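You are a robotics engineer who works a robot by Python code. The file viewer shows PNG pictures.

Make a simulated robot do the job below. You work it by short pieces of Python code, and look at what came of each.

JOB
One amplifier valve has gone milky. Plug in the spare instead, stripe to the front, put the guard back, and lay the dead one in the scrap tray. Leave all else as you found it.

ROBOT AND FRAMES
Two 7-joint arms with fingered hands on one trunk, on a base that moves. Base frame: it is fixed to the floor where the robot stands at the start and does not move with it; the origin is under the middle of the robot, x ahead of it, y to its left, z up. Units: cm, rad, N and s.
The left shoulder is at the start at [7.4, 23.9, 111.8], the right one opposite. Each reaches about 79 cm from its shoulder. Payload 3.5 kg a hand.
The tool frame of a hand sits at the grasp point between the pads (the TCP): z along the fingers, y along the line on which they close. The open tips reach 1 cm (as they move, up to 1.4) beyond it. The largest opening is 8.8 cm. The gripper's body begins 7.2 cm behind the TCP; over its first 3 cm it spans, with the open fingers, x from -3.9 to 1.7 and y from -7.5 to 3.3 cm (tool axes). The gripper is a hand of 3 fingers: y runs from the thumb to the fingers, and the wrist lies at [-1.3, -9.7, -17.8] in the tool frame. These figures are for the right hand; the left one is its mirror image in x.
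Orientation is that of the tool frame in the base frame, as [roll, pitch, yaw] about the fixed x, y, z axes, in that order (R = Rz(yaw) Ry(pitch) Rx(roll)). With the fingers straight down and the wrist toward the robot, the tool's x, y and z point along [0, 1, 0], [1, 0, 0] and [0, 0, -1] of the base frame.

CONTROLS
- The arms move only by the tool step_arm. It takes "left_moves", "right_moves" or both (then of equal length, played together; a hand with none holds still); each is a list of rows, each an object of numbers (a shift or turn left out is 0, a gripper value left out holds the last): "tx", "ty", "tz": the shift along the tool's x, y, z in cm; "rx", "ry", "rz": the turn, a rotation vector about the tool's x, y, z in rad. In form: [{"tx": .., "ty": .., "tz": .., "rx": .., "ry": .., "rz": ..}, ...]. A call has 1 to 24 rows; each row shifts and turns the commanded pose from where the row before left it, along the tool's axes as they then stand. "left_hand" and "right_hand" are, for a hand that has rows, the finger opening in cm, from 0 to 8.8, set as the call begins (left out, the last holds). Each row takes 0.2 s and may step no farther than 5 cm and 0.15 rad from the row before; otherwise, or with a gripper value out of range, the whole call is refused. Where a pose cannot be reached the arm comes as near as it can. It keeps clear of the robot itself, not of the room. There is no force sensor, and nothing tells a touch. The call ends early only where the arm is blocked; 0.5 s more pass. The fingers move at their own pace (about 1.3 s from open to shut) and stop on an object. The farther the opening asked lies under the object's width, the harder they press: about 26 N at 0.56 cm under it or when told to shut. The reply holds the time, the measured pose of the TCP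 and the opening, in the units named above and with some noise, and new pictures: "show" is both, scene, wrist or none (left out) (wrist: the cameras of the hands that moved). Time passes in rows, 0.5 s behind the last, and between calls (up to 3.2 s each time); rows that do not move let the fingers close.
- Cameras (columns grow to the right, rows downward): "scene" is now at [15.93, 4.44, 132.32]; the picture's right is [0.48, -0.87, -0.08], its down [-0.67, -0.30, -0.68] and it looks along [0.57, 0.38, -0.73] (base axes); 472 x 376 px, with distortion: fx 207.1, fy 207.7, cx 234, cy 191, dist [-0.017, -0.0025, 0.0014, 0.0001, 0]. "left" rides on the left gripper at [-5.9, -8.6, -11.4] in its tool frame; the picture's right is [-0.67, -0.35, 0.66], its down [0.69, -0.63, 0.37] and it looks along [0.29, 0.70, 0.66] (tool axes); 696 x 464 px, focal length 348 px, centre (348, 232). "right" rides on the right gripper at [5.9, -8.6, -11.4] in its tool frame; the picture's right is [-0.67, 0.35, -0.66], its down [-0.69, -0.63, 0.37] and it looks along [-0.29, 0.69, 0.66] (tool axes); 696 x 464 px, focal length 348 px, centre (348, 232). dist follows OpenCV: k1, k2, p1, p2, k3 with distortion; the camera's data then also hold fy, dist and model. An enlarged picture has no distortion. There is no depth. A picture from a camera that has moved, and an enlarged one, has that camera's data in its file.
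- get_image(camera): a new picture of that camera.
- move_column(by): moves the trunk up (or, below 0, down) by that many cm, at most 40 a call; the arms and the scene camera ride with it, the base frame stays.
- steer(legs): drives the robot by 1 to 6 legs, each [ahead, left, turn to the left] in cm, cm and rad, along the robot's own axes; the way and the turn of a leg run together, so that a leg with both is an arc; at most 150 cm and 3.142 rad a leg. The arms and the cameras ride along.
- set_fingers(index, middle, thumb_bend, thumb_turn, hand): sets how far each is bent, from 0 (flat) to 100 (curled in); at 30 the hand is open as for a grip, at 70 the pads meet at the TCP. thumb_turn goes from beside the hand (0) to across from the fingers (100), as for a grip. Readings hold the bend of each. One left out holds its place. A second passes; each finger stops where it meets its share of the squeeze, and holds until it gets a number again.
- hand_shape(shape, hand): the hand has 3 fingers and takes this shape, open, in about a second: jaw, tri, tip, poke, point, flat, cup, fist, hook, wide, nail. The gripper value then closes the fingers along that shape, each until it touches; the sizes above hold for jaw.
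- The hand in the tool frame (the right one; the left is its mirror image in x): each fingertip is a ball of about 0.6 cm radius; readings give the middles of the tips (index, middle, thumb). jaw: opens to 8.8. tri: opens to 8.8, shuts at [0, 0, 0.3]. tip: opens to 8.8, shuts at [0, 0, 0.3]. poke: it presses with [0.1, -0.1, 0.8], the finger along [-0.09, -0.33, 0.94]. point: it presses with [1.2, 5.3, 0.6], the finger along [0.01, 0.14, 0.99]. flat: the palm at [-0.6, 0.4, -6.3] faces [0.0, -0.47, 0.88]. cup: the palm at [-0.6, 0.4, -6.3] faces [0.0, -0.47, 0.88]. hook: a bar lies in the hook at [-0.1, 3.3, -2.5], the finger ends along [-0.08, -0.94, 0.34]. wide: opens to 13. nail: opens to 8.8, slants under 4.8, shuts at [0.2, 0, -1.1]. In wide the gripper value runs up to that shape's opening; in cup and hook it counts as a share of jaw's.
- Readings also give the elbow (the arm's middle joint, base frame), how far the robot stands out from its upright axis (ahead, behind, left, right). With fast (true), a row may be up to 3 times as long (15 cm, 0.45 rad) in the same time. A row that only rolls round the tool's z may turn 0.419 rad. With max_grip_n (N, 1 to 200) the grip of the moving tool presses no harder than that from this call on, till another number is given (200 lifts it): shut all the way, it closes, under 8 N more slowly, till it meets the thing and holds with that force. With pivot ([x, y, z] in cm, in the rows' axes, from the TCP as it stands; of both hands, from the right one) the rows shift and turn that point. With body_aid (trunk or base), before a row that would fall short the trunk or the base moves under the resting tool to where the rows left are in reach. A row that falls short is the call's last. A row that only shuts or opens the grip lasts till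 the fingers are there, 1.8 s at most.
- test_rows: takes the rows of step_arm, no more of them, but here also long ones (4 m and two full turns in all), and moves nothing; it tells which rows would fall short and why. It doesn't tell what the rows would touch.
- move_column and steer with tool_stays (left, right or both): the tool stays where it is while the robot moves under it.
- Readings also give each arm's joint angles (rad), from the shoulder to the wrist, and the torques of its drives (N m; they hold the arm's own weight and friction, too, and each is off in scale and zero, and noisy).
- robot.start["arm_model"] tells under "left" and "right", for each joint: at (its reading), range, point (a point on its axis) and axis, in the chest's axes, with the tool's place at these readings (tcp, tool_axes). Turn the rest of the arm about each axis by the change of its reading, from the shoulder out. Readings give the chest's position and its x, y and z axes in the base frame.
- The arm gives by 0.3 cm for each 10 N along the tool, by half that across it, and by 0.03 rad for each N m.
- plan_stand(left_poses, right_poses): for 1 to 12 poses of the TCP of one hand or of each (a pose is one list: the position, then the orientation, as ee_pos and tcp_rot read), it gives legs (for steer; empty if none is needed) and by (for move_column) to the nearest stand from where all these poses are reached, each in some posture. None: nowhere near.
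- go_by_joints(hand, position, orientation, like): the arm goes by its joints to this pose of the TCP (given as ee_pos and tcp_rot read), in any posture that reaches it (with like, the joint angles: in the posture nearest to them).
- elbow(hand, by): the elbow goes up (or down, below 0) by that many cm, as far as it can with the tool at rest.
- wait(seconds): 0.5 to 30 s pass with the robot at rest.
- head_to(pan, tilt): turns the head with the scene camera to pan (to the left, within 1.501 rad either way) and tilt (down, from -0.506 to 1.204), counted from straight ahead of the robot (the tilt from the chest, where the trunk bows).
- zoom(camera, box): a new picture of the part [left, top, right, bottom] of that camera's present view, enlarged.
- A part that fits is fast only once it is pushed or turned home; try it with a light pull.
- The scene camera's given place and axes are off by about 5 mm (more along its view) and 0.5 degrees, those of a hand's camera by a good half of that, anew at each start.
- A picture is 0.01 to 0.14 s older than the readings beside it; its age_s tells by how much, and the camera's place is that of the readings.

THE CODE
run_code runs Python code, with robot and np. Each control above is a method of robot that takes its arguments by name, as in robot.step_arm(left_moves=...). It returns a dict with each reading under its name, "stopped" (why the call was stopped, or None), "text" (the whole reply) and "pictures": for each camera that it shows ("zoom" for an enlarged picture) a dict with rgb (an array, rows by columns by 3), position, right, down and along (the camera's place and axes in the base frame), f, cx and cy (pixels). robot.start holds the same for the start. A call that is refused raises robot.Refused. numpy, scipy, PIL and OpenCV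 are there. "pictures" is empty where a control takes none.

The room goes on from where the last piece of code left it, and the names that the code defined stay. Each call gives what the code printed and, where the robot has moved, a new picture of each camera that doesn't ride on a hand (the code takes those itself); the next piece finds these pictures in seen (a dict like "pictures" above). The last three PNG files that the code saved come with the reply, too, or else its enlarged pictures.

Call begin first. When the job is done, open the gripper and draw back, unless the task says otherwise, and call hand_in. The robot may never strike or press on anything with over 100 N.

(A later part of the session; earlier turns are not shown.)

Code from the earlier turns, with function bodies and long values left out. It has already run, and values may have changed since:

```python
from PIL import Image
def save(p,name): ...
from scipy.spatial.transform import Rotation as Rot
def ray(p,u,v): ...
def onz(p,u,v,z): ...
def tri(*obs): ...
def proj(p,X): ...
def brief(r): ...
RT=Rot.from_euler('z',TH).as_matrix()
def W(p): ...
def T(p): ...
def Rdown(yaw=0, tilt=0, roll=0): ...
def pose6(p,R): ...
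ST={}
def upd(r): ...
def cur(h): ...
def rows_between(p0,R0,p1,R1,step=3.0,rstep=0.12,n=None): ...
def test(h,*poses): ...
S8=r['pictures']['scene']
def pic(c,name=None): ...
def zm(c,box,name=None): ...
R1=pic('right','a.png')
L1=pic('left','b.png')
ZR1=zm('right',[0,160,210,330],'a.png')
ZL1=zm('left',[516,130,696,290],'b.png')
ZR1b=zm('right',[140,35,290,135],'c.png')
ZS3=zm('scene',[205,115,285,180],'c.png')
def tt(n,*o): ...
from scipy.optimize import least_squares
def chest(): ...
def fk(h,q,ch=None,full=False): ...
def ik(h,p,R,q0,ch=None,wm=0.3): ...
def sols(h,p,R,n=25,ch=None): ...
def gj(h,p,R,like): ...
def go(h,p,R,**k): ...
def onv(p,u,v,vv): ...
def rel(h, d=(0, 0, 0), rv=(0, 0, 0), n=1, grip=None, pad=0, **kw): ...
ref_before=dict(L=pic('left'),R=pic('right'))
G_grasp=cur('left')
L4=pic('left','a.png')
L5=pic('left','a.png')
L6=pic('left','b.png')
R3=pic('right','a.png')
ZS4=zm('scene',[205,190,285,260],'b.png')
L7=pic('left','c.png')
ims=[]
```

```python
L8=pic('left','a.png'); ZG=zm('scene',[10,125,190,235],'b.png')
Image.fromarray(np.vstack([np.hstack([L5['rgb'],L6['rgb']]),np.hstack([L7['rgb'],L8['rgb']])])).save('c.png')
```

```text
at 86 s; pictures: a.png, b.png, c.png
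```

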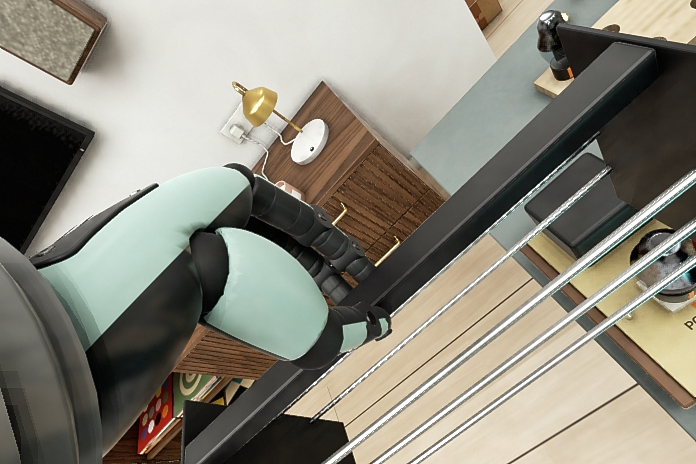

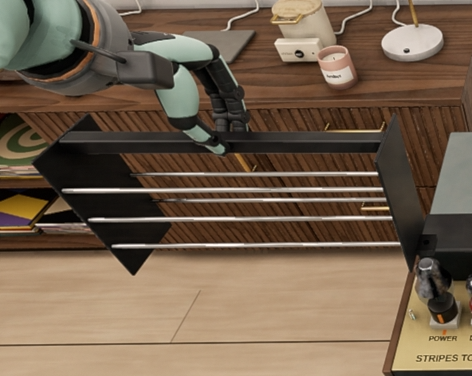

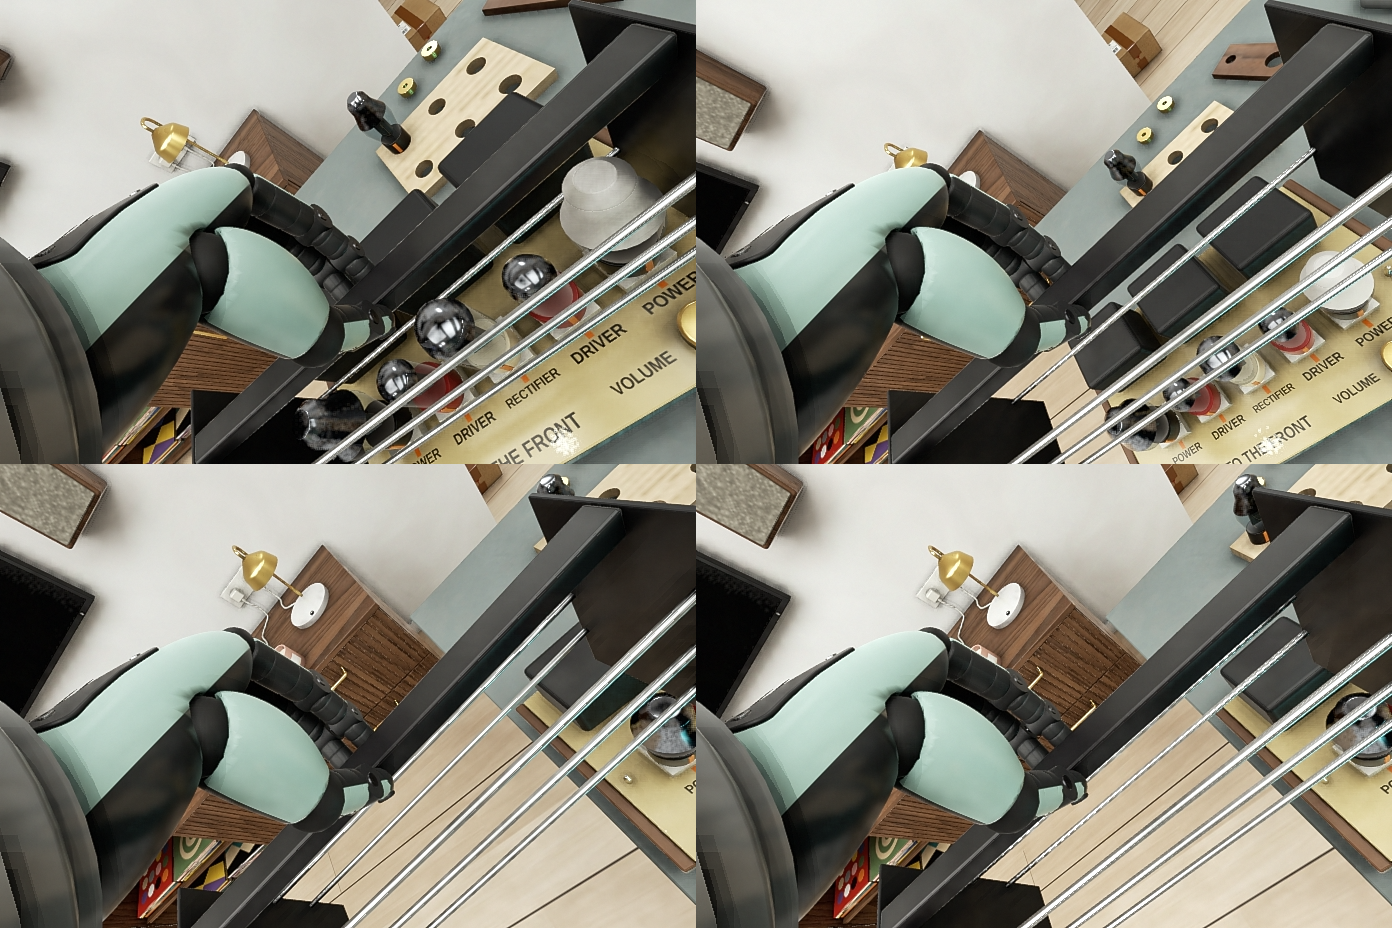

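```python
# guard model: origin at bar centre top; axes as the table frame
GM=dict(LBT=(-13.6,3.55,0),LFT=(-13.6,-3.55,0),LFB=(-13.6,-3.55,-14.2),LBB=(-13.5,3.55,-14.2),
        RBT=(13.6,3.55,0),RFT=(13.6,-3.55,0),RFB=(13.6,-3.55,-14.2),RBB=(13.5,3.55,-14.2),
        bRB=(13.3,0.66,0),bRF=(13.3,-0.66,0),bLB=(-13.3,0.66,0),bLF=(-13.3,-0.66,0))
def fitg(obs,x0):
    def f(x):
        R=Rot.from_rotvec(x[3:]).as_matrix()
        return np.concatenate([(proj(p,W(x[:3]+R@np.array(GM[k])))-np.array(uv))*348/p['f'] for p,k,uv in obs])
    s=least_squares(f,np.r_[x0,0,0,0]); print('pos',s.x[:3],'rot deg',np.degrees(s.x[3:]),'rms',np.sqrt(np.mean(s.fun**2))); return s.x
print('hand',T(cur('left')[0]))
fitg([(L6,'RBT',(570,3)),(L6,'bRB',(632,24)),(L6,'bRF',(675,37)),(L6,'LBT',(193,392)),(L6,'LBB',(352,401)),(L6,'RBB',(649,190))],[17,12,112])
fitg([(L7,'RBT',(530,31)),(L7,'bRB',(585,42)),(L7,'bRF',(620,45)),(L7,'LBT',(179,424)),(L7,'LBB',(343,443)),(L7,'RBB',(594,195))],[-6,12,112])
fitg([(L8,'RBT',(558,25)),(L8,'bRB',(613,42)),(L8,'bRF',(657,50)),(L8,'LBT',(184,402)),(L8,'LBB',(343,423)),(L8,'RBB',(617,195))],[-6,12,112])
fitg([(ZG,'LFT',(33,162)),(ZG,'LBT',(88,114)),(ZG,'LFB',(133,275)),(ZG,'RFT',(376,160)),(ZG,'RBT',(396,113)),(ZG,'RFB',(411,270))],[-6,12,112])
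print('amp back right',T(onz(R3,253,207,82)),T(onz(R3,241,192,82)))
for uv in [(164,125),(121,292),(300,125)]: print(T(onz(S8,*uv,76.3)))
for uv in [(216,171),(219,143),(141,175),(263,175)]: print(T(onz(S8,*uv,78)),T(onz(S8,*uv,89)))
```

```text
hand [ -5.8   11.98 111.72]
pos [ 16.68  11.61 112.42] rot deg [-4.01 -3.22 -3.5 ] rms 2.2490292479896485
pos [ -5.72  11.77 111.75] rot deg [-4.31  3.43  7.96] rms 0.6868902712872208
pos [ -5.95  11.63 111.84] rot deg [-3.71  1.76  2.01] rms 1.5911252056511895
pos [ -5.96  12.05 112.55] rot deg [-4.22  2.42  2.52] rms 0.3231823216750131
amp back right [34.21 24.35 82.  ] [32.3 24.7 82. ]
[-1.66 57.45 76.3 ]
[-0.81  1.13 76.3 ]
[48.75 56.67 76.3 ]
[19.06 33.96 78.  ] [20.42 25.09 89.  ]
[19.48 45.84 78.  ] [20.75 34.29 89.  ]
[-3.42 32.69 78.  ] [ 3.02 24.11 89.  ]
[33.06 32.31 78.  ] [31.26 23.82 89.  ]
at 86 s; pictures: none, as the robot has not moved
```

```python
def crop(p,box,s=5):
    return np.array(Image.fromarray(p['rgb']).crop(box).resize(((box[2]-box[0])*s,(box[3]-box[1])*s),Image.BICUBIC).point(lambda v:min(255,int(255*(v/255)**0.55))))
b=(320,240,430,345)
Image.fromarray(np.vstack([np.hstack([crop(L4,b),crop(L6,b)]),np.hstack([crop(L7,b),crop(L8,b)])])).save('a.png')
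zm('scene',[65,135,125,180],'b.png')
```

```text
at 86 s; pictures: a.png, b.png
```

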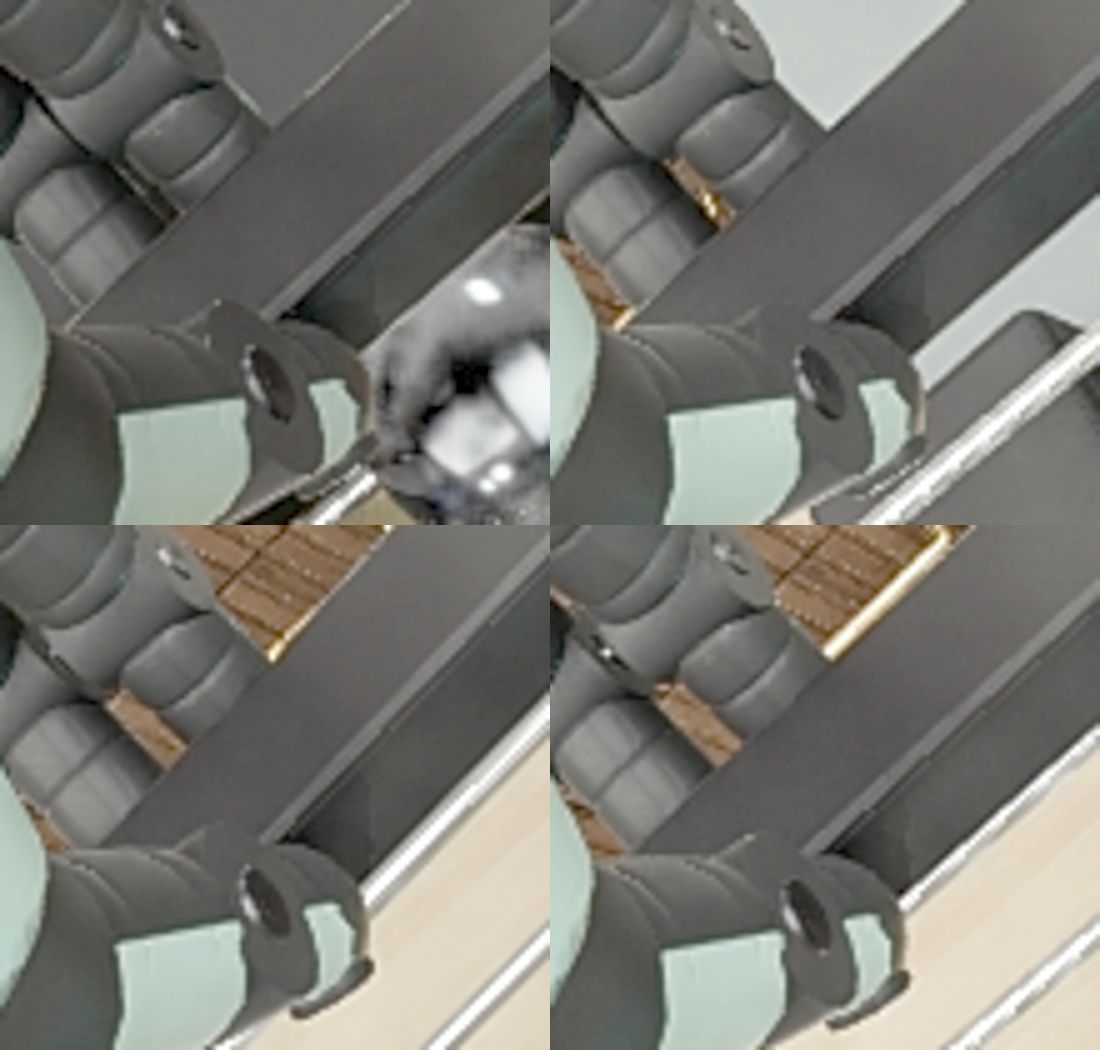

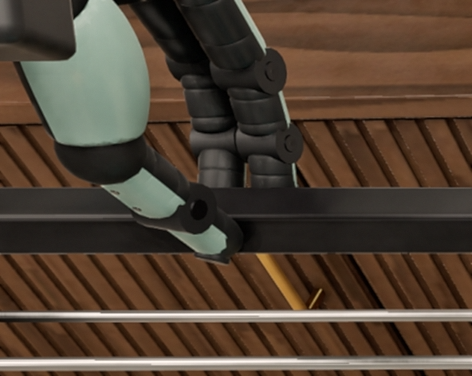

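```python
tt('table BL corner',(L1,395,122),(L8,410,155))
tt('table BL corner',(ref_before['L'],246,104),(L1,395,122)) if 0 else None
for p,uv in [(L1,(395,122)),(L8,(410,155)),(L1,(470,30)),(L8,(470,90)),(L1,(455,185)),(L8,(480,228)),(R3,(250,15)),(R3,(370,160)),(R1,(250,75))]:
    print(uv,T(onz(p,*uv,76.2)))
print('amp BL cheek',T(onz(ZL1,107,192,82)),T(onz(ZL1,125,178,82)),T(onz(ZL1,130,172,82)))
print('amp BR cheek',T(onz(ZR1,534,152,82)),T(onz(ZR1,517,137,82)))
tt('rack FL',(R3,178,90),(L7,535,83))
print(T(onz(L8,535,83,77.8)))
zm('scene',[150,145,290,230],'a.png')
```

```text
table BL corner [-0.9  53.24 77.92] [0.28, 0.28]
(395, 122) [-0.57 55.39 76.2 ]
(410, 155) [-1.21 55.31 76.2 ]
(470, 30) [19.35 57.38 76.2 ]
(470, 90) [14.28 55.89 76.2 ]
(455, 185) [-1.4 34.1 76.2]
(480, 228) [-1.35 32.83 76.2 ]
(250, 15) [13.38 57.5  76.2 ]
(370, 160) [44.31 55.82 76.2 ]
(250, 75) [22.28 57.75 76.2 ]
amp BL cheek [ 0.42 24.17 82.  ] [ 1.25 24.09 82.  ] [ 1.53 24.14 82.  ]
amp BR cheek [34.38 24.72 82.  ] [33.47 24.72 82.  ]
rack FL [18.08 38.97 77.43] [4.36, 4.36]
[19.31 44.54 77.8 ]
at 86 s; pictures: a.png
```

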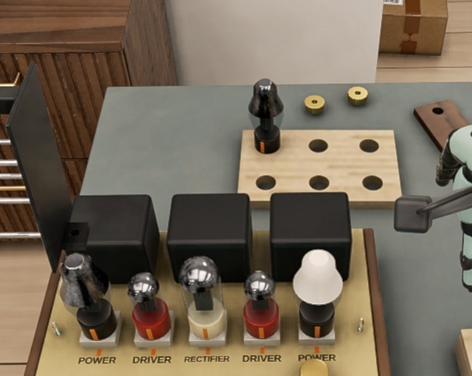

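```python
def srows(p0,R0,p1,R1,n):
    s=0.5-0.5*np.cos(np.linspace(0,np.pi,n+1)); rv=Rot.from_matrix(R0.T@R1).as_rotvec(); rows=[]
    for a,b in zip(s[:-1],s[1:]):
        R=R0@Rot.from_rotvec(rv*a).as_matrix(); t=R.T@(p1-p0)*(b-a); w=rv*(b-a)
        rows.append(dict(tx=float(t[0]),ty=float(t[1]),tz=float(t[2]),rx=float(w[0]),ry=float(w[1]),rz=float(w[2])))
    return rows
def rep(h,r,p=None,R=None):
    q,Rq=cur(h)
    print(h,'t',r['time_s'],'at',T(q),*(['err',RT.T@(q-p),'rot',np.round(RT.T@Rot.from_matrix(Rq@R.T).as_rotvec(),3).tolist()] if p is not None else []),'open',ST[h+'_opening'],r['stopped'] or '')
    for l in r['text'].split('\n'):
        if 'reach' in l or 'block' in l or 'short' in l or 'touch' in l: print('  !!',l)
def sgo(h,p,R,n,**kw):
    p=np.array(p,float); r=upd(robot.step_arm(**{h+'_moves':srows(*cur(h),p,R,n)},**kw)); rep(h,r,p,R); return r
r=upd(robot.move_column(by=-8,tool_stays='both')); rep('left',r)
r=upd(robot.steer(legs=[[13,0,0]])); rep('left',r); print(T(list(r['robot x, y, heading'][:2])+[0]),T(cur('right')[0]))
Rg=Rdown(yaw=np.radians(-65))
test('left',(W([9.3,40.3,107]),Rg),(W([9.3,40.3,89.5]),Rg))
L9=pic('left','a.png')
```

```text
left t 87.9 at [ -5.94  11.84 111.8 ] open 0.83 
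left t 89.8 at [ -5.68  24.82 111.77] open 0.83 
[ 23.97 -24.5    0.  ] [ 38.42  22.46 100.11]
4 rows: every row is in reach
left fingertips at the last pose, as now bent (base frame): [[39.8, 35.7, 89.2], [38.8, 36.9, 89.2], [37.7, 34.7, 89.3]]
at 90 s; pictures: scene, a.png
```

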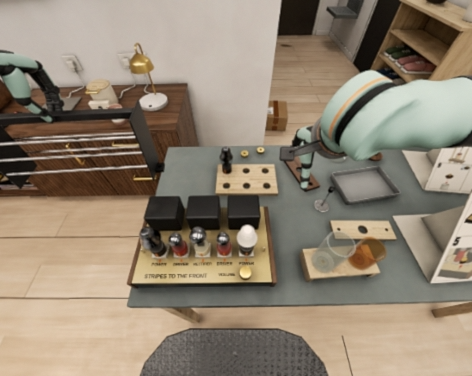

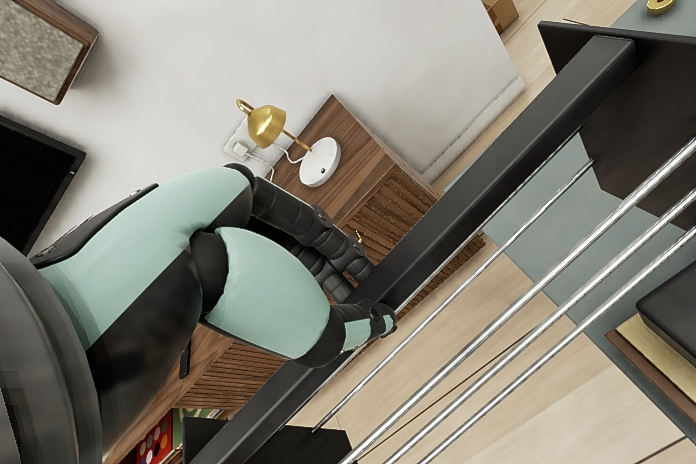

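```python
Rg=Rdown(yaw=np.radians(-68))
sgo('left',W([9.0,40.4,108.5]),Rg,20)
L10=pic('left','a.png'); ZG=zm('scene',[110,70,270,230],'b.png')
```

```text
left t 94.3 at [  9.22  40.15 108.48] err [ 0.22 -0.25 -0.02] rot [0.003, 0.002, -0.005] open 0.74
at 94 s; pictures: scene, a.png, b.png
```

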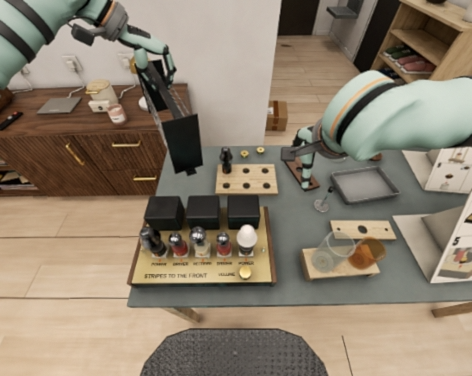

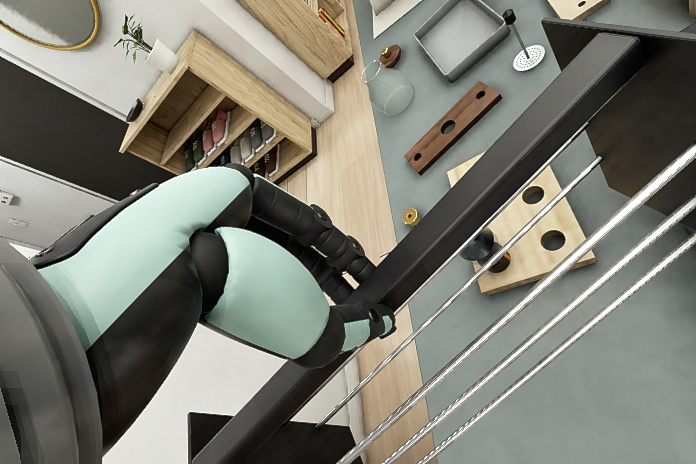

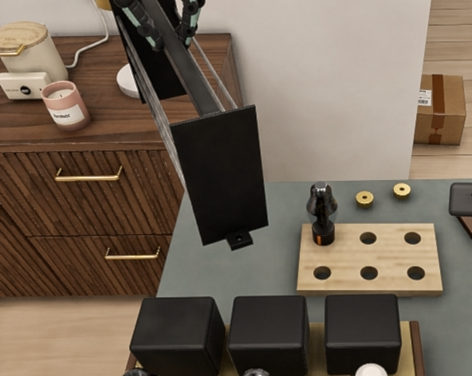

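```python
GM['lugR']=(15.4,0,-14.0);GM['lugL']=(-15.4,0,-14.0)
def fitg(obs,x0):
    def f(x):
        R=Rot.from_rotvec(x[3:]).as_matrix()
        return np.concatenate([(proj(p,W(x[:3]+R@np.array(GM[k])))-np.array(uv))*348/p['f'] for p,k,uv in obs])
    s=least_squares(f,np.r_[x0,0,0,0][:6]); R=Rot.from_rotvec(s.x[3:])
    print('pos',s.x[:3],'rpy deg',R.as_euler('xyz',degrees=True),'rms',np.sqrt(np.mean(s.fun**2)))
    for k in('LFB','LBB','RFB','RBB','lugR','lugL'): print('  ',k,s.x[:3]+R.as_matrix()@np.array(GM[k]))
    return s.x
fitg([(L10,'RBT',(543,20)),(L10,'bRB',(598,35)),(L10,'bRF',(638,40)),(L10,'LBT',(188,413)),(L10,'LBB',(349,427)),(L10,'RBB',(609,186)),
      (ZG,'RFT',(171,125)),(ZG,'RBT',(255,104)),(ZG,'RFB',(203,245)),(ZG,'RBB',(268,225))],[9,40,109,0,0,-1.1])
print('table back edge',[T(onz(L10,*uv,76.3)) for uv in [(372,100),(398,250),(428,400),(436,460)]])
print('rack',[T(onz(L10,*uv,77.9)) for uv in [(481,292),(596,261)]])
print('scene table back',[T(onz(ZG,*uv,76.3)) for uv in [(187,181),(300,180),(440,180),(165,270)]])
```

```text
pos [  8.87  40.13 108.77] rpy deg [ -2.81   0.47 -64.44] rms 1.922882090960697
   LFB [-0.88 50.67 94.87]
   LBB [ 5.56 53.64 94.52]
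   RFB [10.86 26.13 94.65]
   RBB [17.21 29.28 94.3 ]
   lugR [14.84 26.04 94.66]
   lugL [ 1.56 53.83 94.91]
table back edge [array([69.43, 56.1 , 76.3 ]), array([30.92, 56.25, 76.3 ]), array([ 8.61, 55.77, 76.3 ]), array([ 2.21, 56.15, 76.3 ])]
rack [array([19.25, 44.79, 77.9 ]), array([18.52, 32.33, 77.9 ])]
scene table back [array([-1.41, 57.69, 76.3 ]), array([18.11, 57.54, 76.3 ]), array([42.11, 57.05, 76.3 ]), array([-1.07, 38.09, 76.3 ])]
at 94 s; pictures: none, as the robot has not moved
```

```python
p,R=cur('left')
sgo('left',W([9.9,40.6,91.4]),R,15)
L11=pic('left','a.png'); ZG=zm('scene',[140,100,260,215],'b.png')
```

```text
left t 98.1 at [ 9.85 40.74 91.39] err [-0.05  0.14 -0.01] rot [0.001, -0.002, -0.0] open 0.75
at 98 s; pictures: scene, a.png, b.png
```

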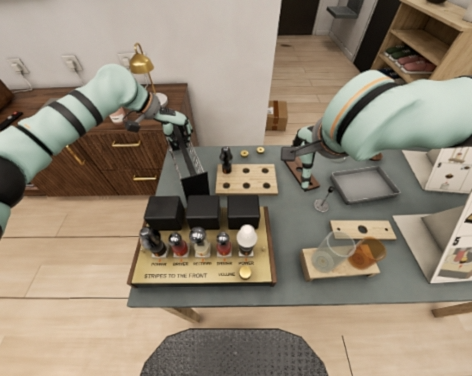

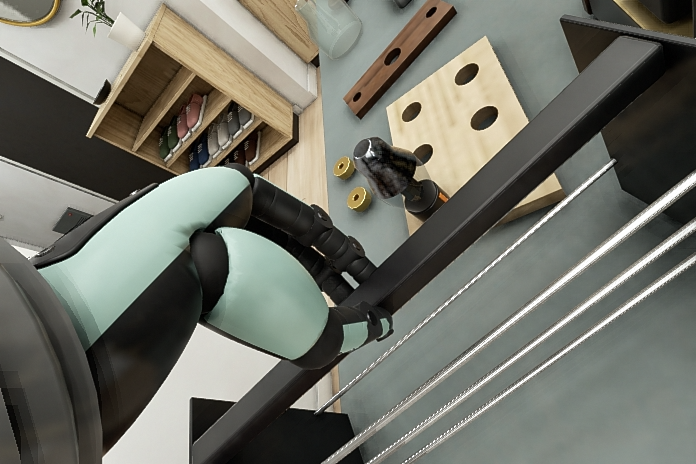

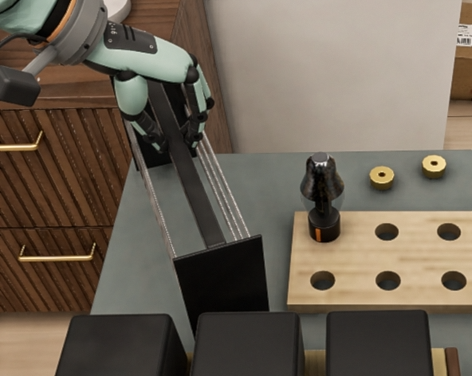

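```python
print(ST['left_joint torques'])
p,R=cur('left')
sgo('left',p+[0,0,-0.9],R,4); print(ST['left_joint torques'])
a=pic('left')
sgo('left',p+[0,0,-1.6],R,4); print(ST['left_joint torques'])
L12=pic('left','a.png'); ZG=zm('scene',[150,125,210,185],'b.png'); zm('left',[170,370,400,464],'c.png')
```

```text
[22.08, 6.27, 6.9, 2.09, 0.72, 0.83, 0.11]
left t 99.2 at [ 9.95 40.74 90.67] err [ 0.1  -0.    0.18] rot [-0.006, 0.002, -0.001] open 0.75 
[22.14, 6.64, 6.89, 2.2, 0.66, 0.84, 0.08]
left t 100.3 at [ 9.67 40.78 90.36] err [-0.18  0.04  0.57] rot [0.0, -0.001, 0.001] open 0.78 
[12.65, 2.19, 1.99, 1.57, 0.01, -0.08, -0.02]
at 100 s; pictures: scene, a.png, b.png, c.png
```

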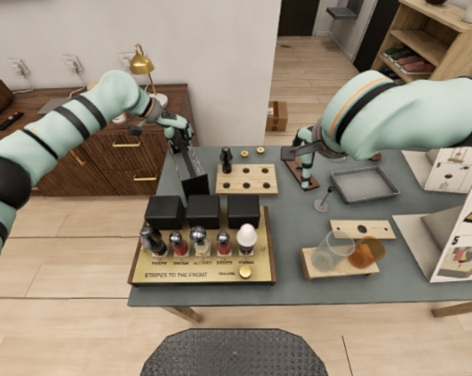

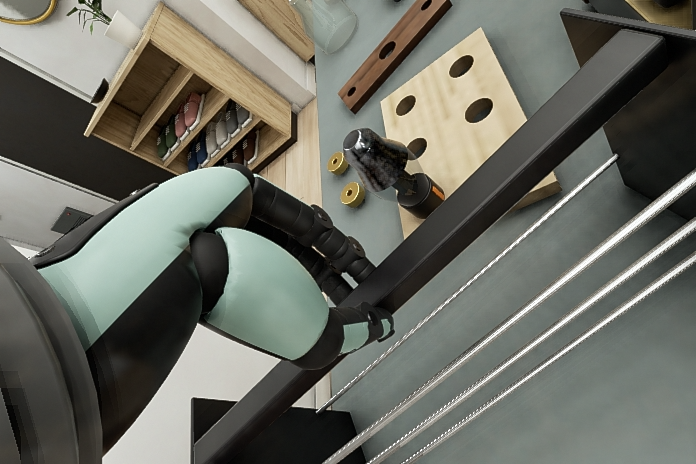

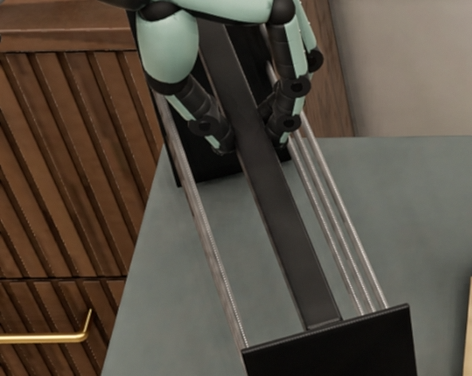

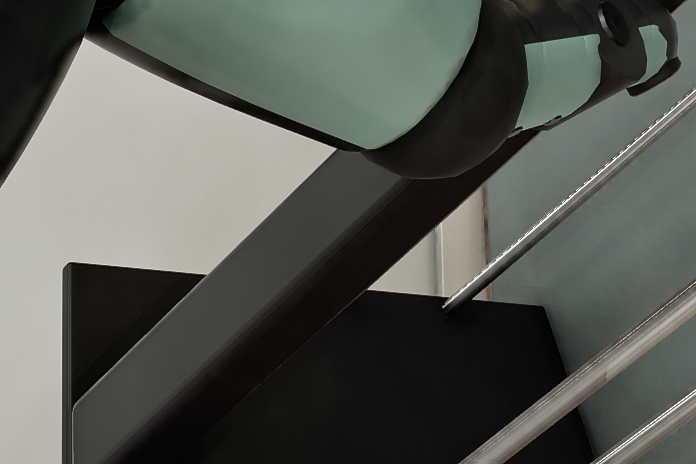

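```python
G_park=cur('left')
rel('left',(0,0,0.5),n=2)
r=upd(robot.step_arm(left_moves=[dict(tx=0.)]*5,left_hand=3.6)); rep('left',r)
G_park2=cur('left'); L13=pic('left')
rel('left',(0,0,4),n=4)
rel('left',(0,0,10),n=5)
L14=pic('left','a.png'); ZG=zm('scene',[140,100,260,215],'b.png')
```

```text
left at [ 9.75 40.74 90.3 ] err [ 0.07 -0.04 -0.56] rot [-0.005, 0.003, -0.001] open 0.78
left t 103.3 at [ 9.88 40.85 90.16] open 3.66 
left at [ 9.81 40.73 94.26] err [-0.07 -0.12  0.1 ] rot [0.0, 0.0, 0.002] open 3.66
left at [  9.86  40.64 104.18] err [ 0.05 -0.09 -0.08] rot [-0.003, 0.002, 0.003] open 3.66
at 106 s; pictures: scene, a.png, b.png
```

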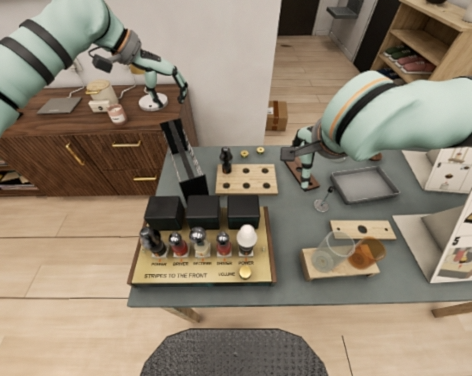

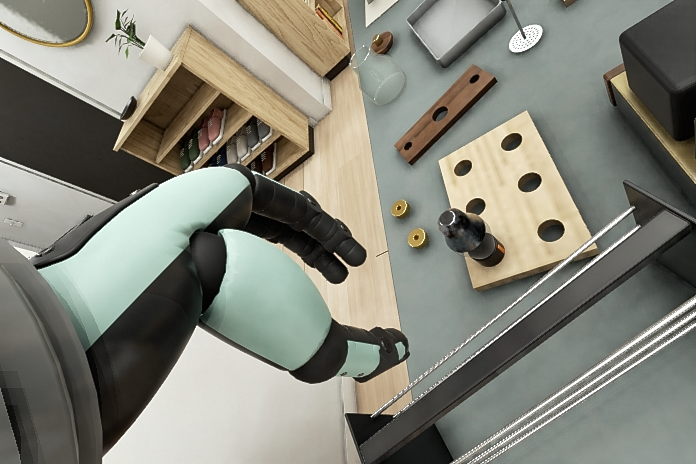

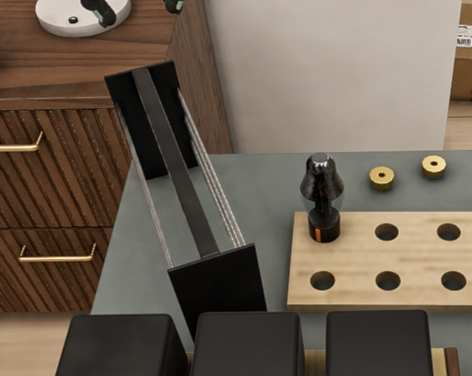

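```python
ZLs=zm('left',[415,190,535,280],'a.png')
go('right',W([36,27,100]),Rdown())
R4=pic('right','b.png')
ZSv=zm('scene',[215,215,280,285],'c.png')
```

```text
right at [ 35.98  27.15 100.01] err [-0.02  0.15  0.01] rot [0.007, -0.001, 0.003] open 8.76
at 107 s; pictures: scene, a.png, b.png, c.png
```

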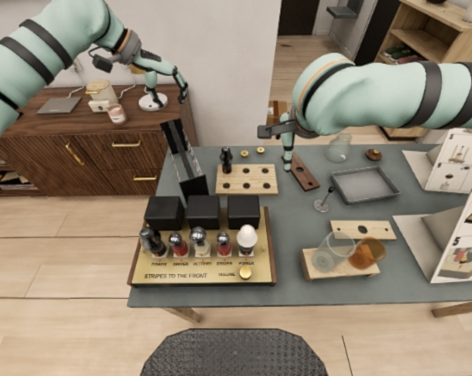

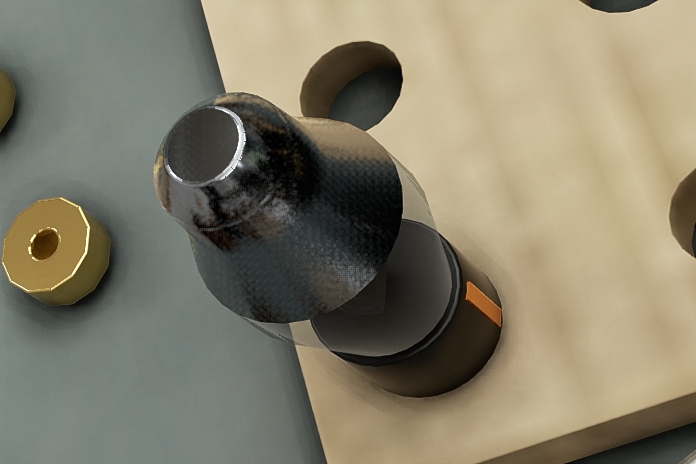

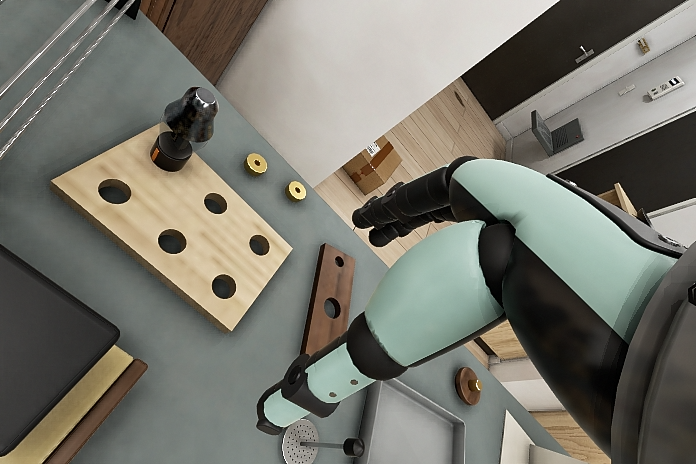

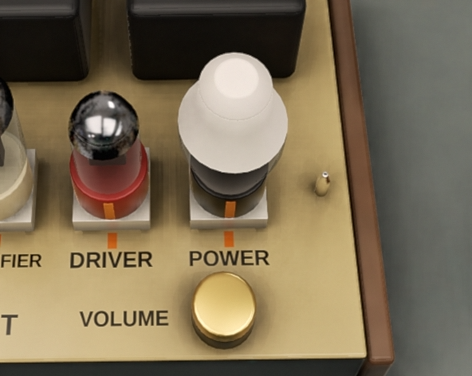

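```python
ZR4=zm('right',[110,75,260,185],'a.png')
ZR4h=zm('right',[80,160,290,310],'b.png')
Image.fromarray(crop(R3,(40,135,190,305),5)).save('c.png')
```

```text
at 107 s; pictures: a.png, b.png, c.png
```

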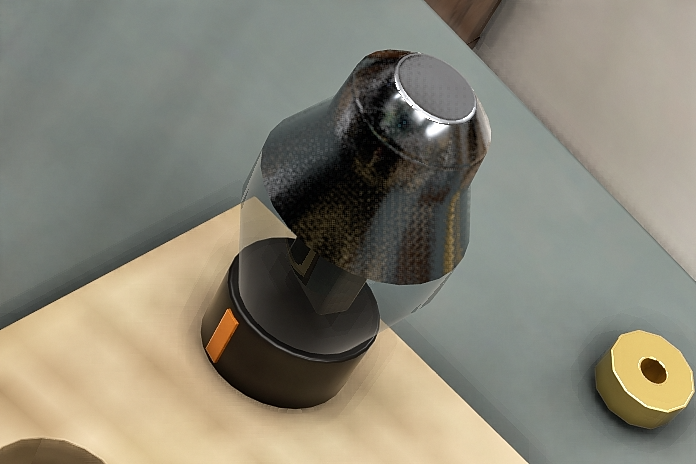

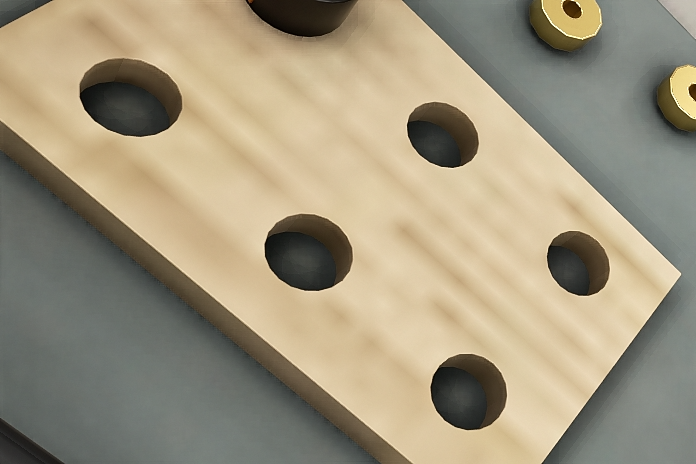

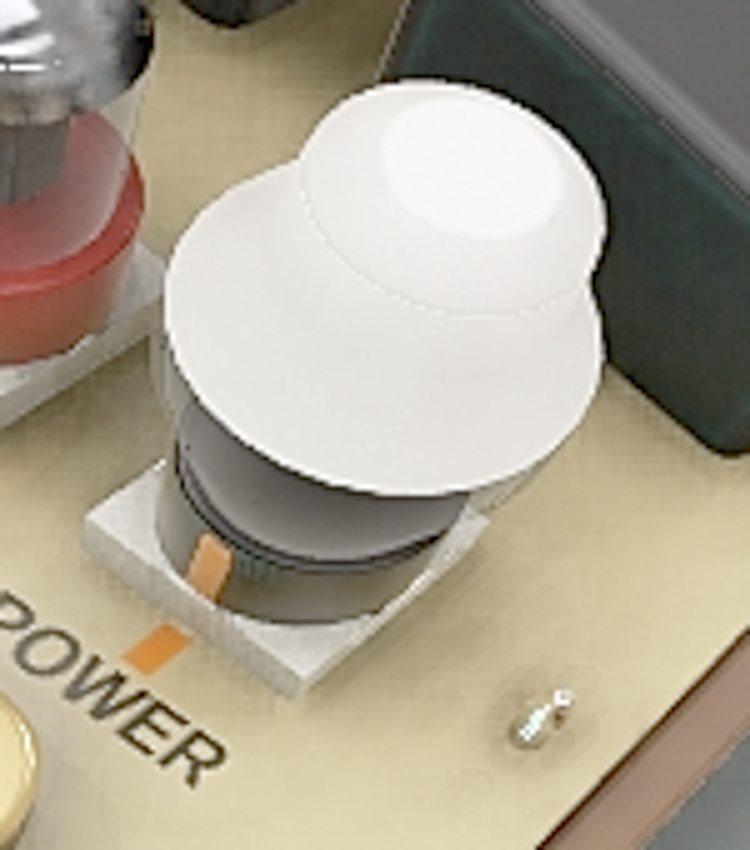

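```python
def tt(n,*o):
    x,e=tri(*o); print(n,T(x),e); return T(x)
sp=tt('spare top RR',(ZR4,435,88),(ZR1b,414,78))
tt('spare top RL',(ZR4,435,88),(ZLs,204,146))
tt('spare top all',(ZR4,435,88),(ZLs,204,146),(ZR1b,414,78),(ZS3,128,55))
tt('stripe top',(ZR4,233,314),(ZLs,468,289),(ZR1b,252,264))
tt('stripe bot',(ZR4,212,358),(ZLs,502,319),(ZR1b,233,306))
def circ(p,pts,z):
    P=np.array([T(onz(p,*uv,z))[:2] for uv in pts])
    A=np.c_[2*P,np.ones(len(P))]; s=np.linalg.lstsq(A,(P**2).sum(1),rcond=None)[0]
    r=np.sqrt(s[2]+s[0]**2+s[1]**2); return np.r_[s[:2],r,np.abs(np.linalg.norm(P-s[:2],axis=1)-r).max()]
for z in (77.7,78,78.3): print('base bottom',z,circ(ZR4,[(202,330),(212,366),(240,394),(288,408),(330,398)],z),circ(ZLs,[(502,318),(490,358),(455,389),(420,397),(385,390)],z))
for z in (80,80.3,80.6): print('base top',z,circ(ZR4,[(229,280),(240,318),(280,351),(325,362),(365,350)],z),circ(ZLs,[(461,275),(452,320),(415,356),(380,366),(345,361)],z))
for z in (83.6,84,84.4): print('silver edge',z,circ(ZR4,[(260,165),(275,212),(320,255),(400,283),(450,273),(469,240)],z),circ(ZLs,[(401,190),(392,250),(345,303),(280,322),(220,305),(385,150)],z))
for z in (87,87.3,87.6): print('dome ring',z,circ(ZR4,[(355,100),(375,135),(410,159),(450,167)],z))
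for n,uv in dict(FL=(131,97),FM=(309,252),FR=(469,392),BM=(443,135),BR=(578,263)).items(): print(n,T(onz(ZR4h,*uv,78)))
print('hole r',circ(ZR4h,[(265,250),(300,214),(352,257),(315,290)],78))
c=lambda x,y:(40+x/5-0.4,135+y/5-0.4)
tt('dead top',(R3,*c(472,168)),(ZSv,235,77),(ZS4,232,99))
tt('sock FL top',(R3,*c(87,517)),(ZSv,190,219))
tt('sock FR top',(R3,*c(304,667)),(ZSv,268,219))
tt('sock FR bot',(R3,*c(298,698)),(ZSv,267,229))
tt('pin R',(R3,*c(563,697)),(ZSv,325,175))
print('transformer',T(onz(R3,*(185,226),82)),T(onz(R3,257,154,89)),T(onz(R3,189,87,89)),T(onz(R3,205,198,89)))
tt('transformer corner',(R3,257,154),(R4,120,333))
```

```text
spare top RR [22.37 42.37 88.16] [0.03, 0.03]
spare top RL [22.37 41.84 88.41] [0.21, 0.21]
spare top all [22.43 41.91 88.58] [0.05, 0.39, 0.13, 0.35]
stripe top [21.83 40.26 80.36] [0.19, 0.31, 0.13]
stripe bot [21.9  40.3  78.38] [0.2, 0.36, 0.18]
base bottom 77.7 [22.4  42.39  1.64  0.03] [22.5  41.74  1.68  0.01]
base bottom 78 [22.47 42.18  1.63  0.03] [22.35 41.66  1.67  0.01]
base bottom 78.3 [22.54 41.96  1.62  0.03] [22.2  41.59  1.65  0.01]
base top 80 [22.38 42.4   1.67  0.02] [22.46 41.76  1.68  0.01]
base top 80.3 [22.45 42.17  1.65  0.02] [22.31 41.68  1.66  0.01]
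base top 80.6 [22.53 41.95  1.64  0.02] [22.15 41.6   1.65  0.01]
silver edge 83.6 [22.12 43.08  2.3   0.03] [22.87 42.01  2.24  0.03]
silver edge 84 [22.24 42.73  2.27  0.03] [22.63 41.88  2.21  0.03]
silver edge 84.4 [22.35 42.38  2.23  0.03] [22.4  41.76  2.18  0.03]
dome ring 87 [22.23 42.63  1.28  0.01]
dome ring 87.3 [22.33 42.34  1.26  0.01]
dome ring 87.6 [22.42 42.04  1.25  0.01]
FL [22.33 35.57 78.  ]
FM [28.92 35.45 78.  ]
FR [35.52 35.31 78.  ]
BM [29.06 42.06 78.  ]
BR [35.63 41.94 78.  ]
hole r [28.92 35.48  1.27  0.  ]
dead top [27.72 12.15 93.48] [0.3, 0.18, 0.13]
sock FL top [26.09 10.41 82.97] [0.17, 0.17]
sock FR top [29.45 10.07 84.11] [0.08, 0.08]
sock FR bot [29.53 10.26 82.32] [0.06, 0.06]
pin R [32.07 11.88 84.28] [0.15, 0.15]
transformer [31.05 17.63 82.  ] [31.   23.31 89.  ] [23.79 23.21 89.  ] [30.87 16.42 89.  ]
transformer corner [30.97 24.15 88.15] [0.02, 0.02]
at 107 s; pictures: none, as the robot has not moved
```

```python
r=upd(robot.steer(legs=[[-8,0,0]])); print(T(list(r['robot x, y, heading'][:2])+[0]))
go('left',W([-4,22,106]),Rdown(yaw=-0.5))
go('right',W([27.9,12,102]),Rdown(),grip=6.2)
go('right',W([27.9,12,98]),Rdown())
print(ST['right_joint angles'],ST['left_joint angles'],ST['right_fingertips'])
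R5=pic('right','a.png')
```

```text
[ 23.56 -32.85   0.  ]
left at [ -4.06  22.15 105.83] err [-0.06  0.15 -0.17] rot [0.005, 0.003, 0.007] open 3.66
right at [ 28.03  11.92 101.7 ] err [ 0.13 -0.08 -0.3 ] rot [0.004, -0.003, 0.003] open 6.15
right at [27.86 12.06 97.89] err [-0.04  0.06 -0.11] rot [0.002, -0.004, 0.003] open 6.23
[1.906, 0.798, -1.473, 2.206, 1.676, -1.833, 2.436] [1.41, 1.567, -0.976, 1.862, 2.014, -1.222, 0.543] [[0.51, 3.67, 0.31], [-0.84, 3.67, 0.31], [-0.05, -3.62, 0.28]]
at 113 s; pictures: scene, a.png
```

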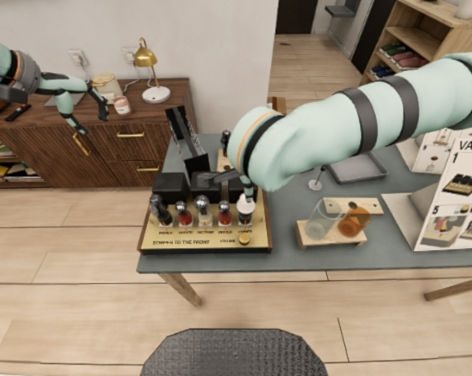

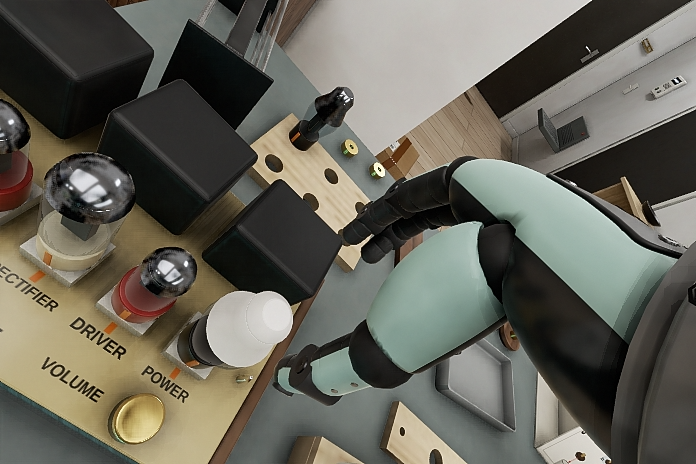

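```python
ZR5=zm('right',[140,275,310,400],'a.png')
```

```text
at 113 s; pictures: a.png
```

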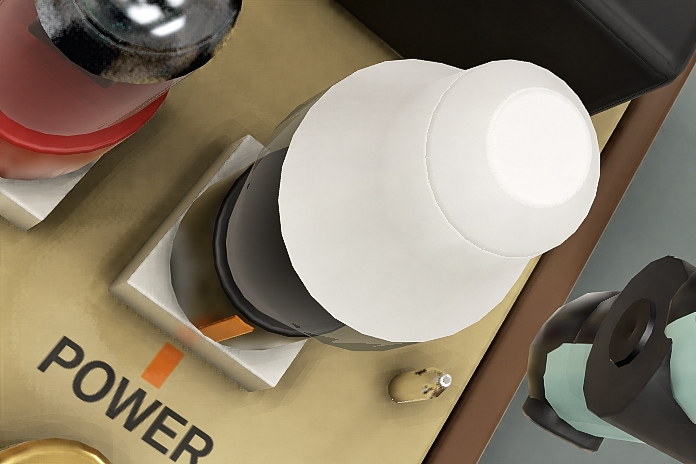

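```python
tt('dead top',(R3,*c(472,168)),(ZR5,539,147))
tt('sock FL top',(R3,*c(87,517)),(ZR5,126,283))
tt('sock FR top',(R3,*c(304,667)),(ZR5,275,385))
tt('pin R',(R3,*c(563,697)),(ZR5,445,381))
tt('stripe top',(R3,*c(214,539)),(ZR5,246,323))
for z in (82.8,83.1): print(z,[T(onz(ZR5,*uv,z)) for uv in [(126,283),(275,385),(251,135)]])
for z in (89.2,89.5): print('white edge',z,circ(ZR5,[(279,200),(300,280),(360,330),(420,343),(480,322),(330,88)],z))
```

```text
dead top [27.72 11.9  93.3 ] [0.0, 0.0]
sock FL top [26.07 10.29 82.75] [0.01, 0.01]
sock FR top [29.36 10.28 83.14] [0.03, 0.03]
pin R [32.06 11.96 83.63] [0.01, 0.01]
stripe top [27.7  10.19 85.29] [0.0, 0.0]
82.8 [array([26.06, 10.26, 82.8 ]), array([29.44, 10.34, 82.8 ]), array([26.1 , 13.72, 82.8 ])]
83.1 [array([26.01, 10.19, 83.1 ]), array([29.36, 10.26, 83.1 ]), array([26.05, 13.6 , 83.1 ])]
white edge 89.2 [27.85 12.11  2.27  0.03]
white edge 89.5 [27.76 11.98  2.23  0.03]
at 113 s; pictures: none, as the robot has not moved
```

```python
def fine(h,p,R,tol=0.07,it=3,**k):
    for i in range(it):
        q,Rq=cur(h)
        if np.linalg.norm(q-p)<tol and np.linalg.norm(Rot.from_matrix(Rq@R.T).as_rotvec())<0.005: break
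        rows=rows_between(q,Rq,q+0.8*(p-q),R,n=1)
        r=upd(robot.step_arm(**{h+'_moves':rows},**k))
    q,Rq=cur(h); print(h,'fine',T(q),'err',RT.T@(q-p),np.round(RT.T@Rot.from_matrix(Rq@R.T).as_rotvec(),3).tolist())
go('right',W([27.62,11.95,93]),Rdown(),step=1.5)
go('right',W([27.62,11.95,88.6]),Rdown(),step=1.0)
fine('right',W([27.62,11.95,88.55]),Rdown())
print(ST['right_joint angles'],ST['right_joint torques'])
R6=pic('right','a.png'); zm('scene',[215,175,285,250],'b.png')
```

```text
right at [27.61 12.   93.24] err [-0.01  0.05  0.24] rot [-0.003, -0.001, -0.005] open 6.23
right at [27.55 11.8  88.56] err [-0.07 -0.15 -0.04] rot [-0.003, 0.001, -0.005] open 6.23
right fine [27.56 11.92 88.73] err [-0.06 -0.03  0.18] [0.001, -0.003, -0.0]
[1.702, 0.698, -1.583, 2.169, 1.398, -1.817, 2.508] [10.56, 3.9, 7.28, 0.11, -0.33, -0.08, -0.05]
at 117 s; pictures: scene, a.png, b.png
```

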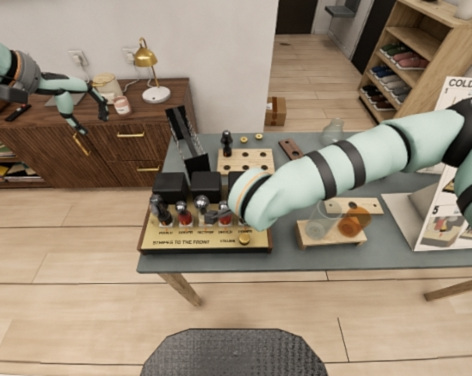

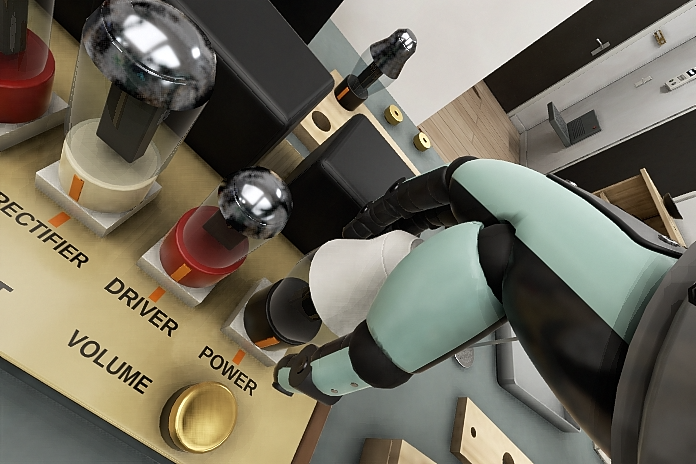

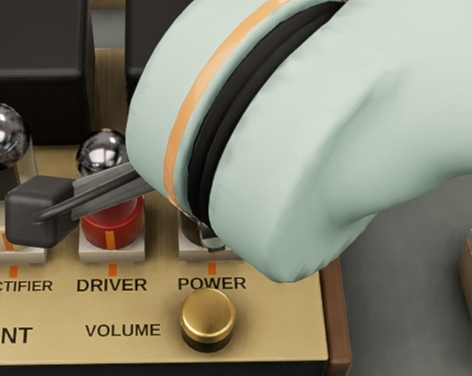

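```python
ZR6=zm('right',[205,225,385,385])
r=upd(robot.step_arm(right_moves=[dict(tx=0.)]*8,right_hand=0,max_grip_n=20)); rep('right',r)
print(r['right_fingertips'],r['right_joint torques'],r['right_tcp_rot'])
D_grasp=cur('right')
R7=pic('right','a.png'); ZR7=zm('right',[205,225,385,385],'b.png')
```

```text
right t 120.1 at [27.53 11.95 88.72] open 3.64 
[[0.48, 2.37, 0.26], [-0.99, 2.35, 0.33], [0.01, -2.51, 0.24]] [10.45, 4.08, 6.92, 0.27, -0.25, -0.12, -0.11] [3.139, 0.003, -2.919]
at 120 s; pictures: scene, a.png, b.png
```

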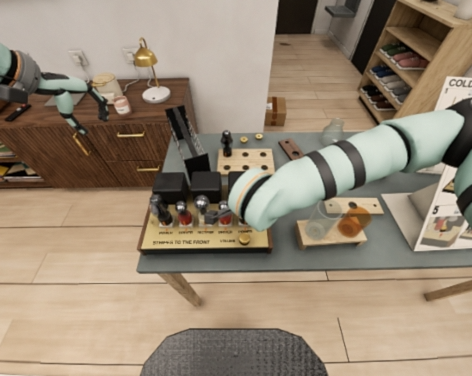

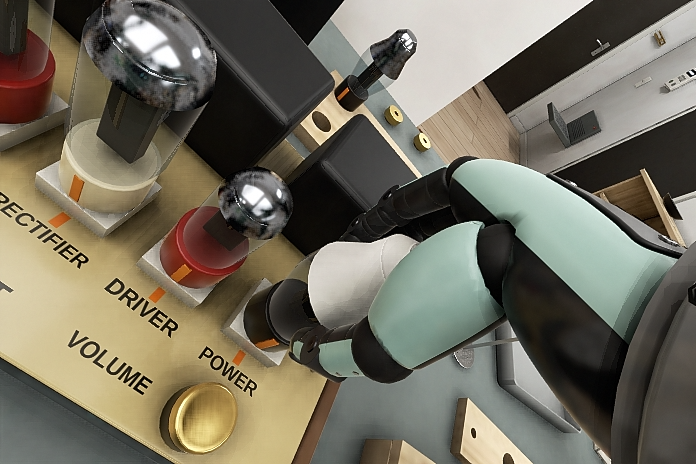

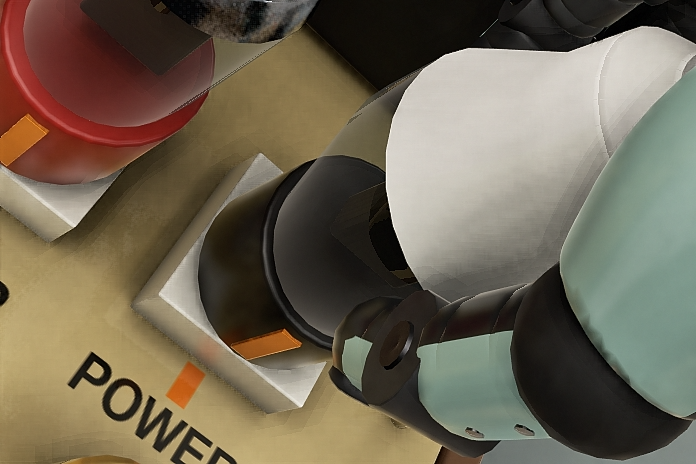

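```python
def up(h,d,n,**k):
    p,R=cur(h); t=R.T@(RT@np.array(d,float))/n
    r=upd(robot.step_arm(**{h+'_moves':[dict(tx=float(t[0]),ty=float(t[1]),tz=float(t[2]))]*n},**k)); rep(h,r); print('   tq',r[h+'_joint torques']); return r
up('right',(0,0,0.5),3); a=zm('right',[205,225,385,385],'a.png')
up('right',(0,0,0.6),3); b=zm('right',[205,225,385,385],'b.png')
```

```text
right t 121.0 at [27.54 11.85 88.71] open 3.39 
   tq [12.76, 3.99, 11.29, 0.54, -0.91, -0.42, 0.02]
right t 122.0 at [27.63 11.68 89.67] open 3.27 
   tq [9.92, 3.92, 7.6, -0.33, -0.24, -0.09, -0.11]
at 122 s; pictures: scene, a.png, b.png
```

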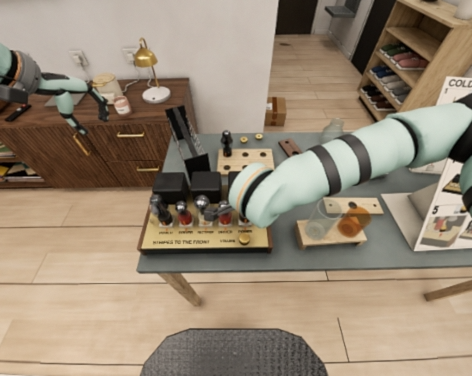

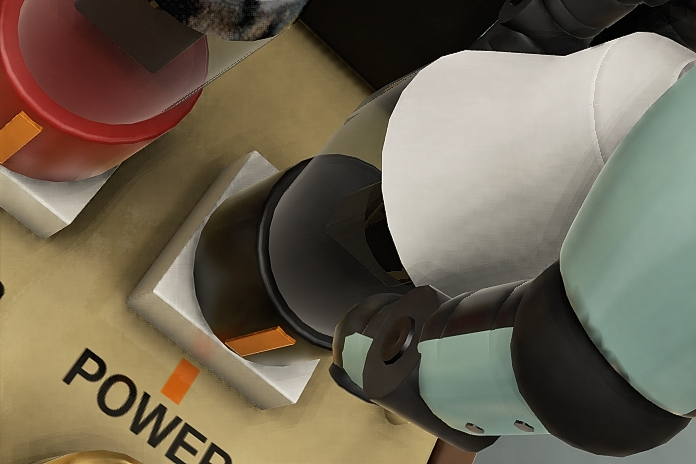

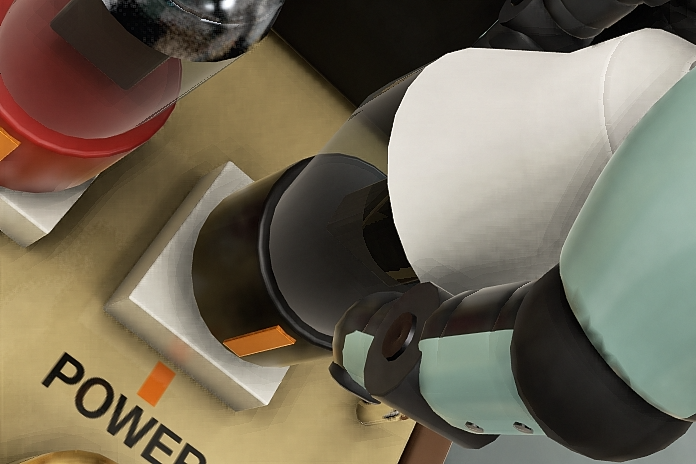

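```python
print(ST['right_fingertips'])
up('right',(0,0.15,3.0),6); print(ST['right_fingertips'])
R8=pic('right','a.png'); ZR8=zm('right',[185,225,365,385],'b.png'); zm('scene',[215,175,285,250],'c.png')
```

```text
[[0.48, 2.37, 0.26], [-0.99, 2.43, 0.45], [0.09, -2.49, 0.2]]
right t 123.5 at [27.67 12.1  92.73] open 3.34 
   tq [10.08, 3.97, 7.21, -0.64, -0.35, -0.12, -0.12]
[[0.48, 2.37, 0.26], [-0.91, 2.25, 0.42], [0.09, -2.49, 0.2]]
at 124 s; pictures: scene, a.png, b.png, c.png
```

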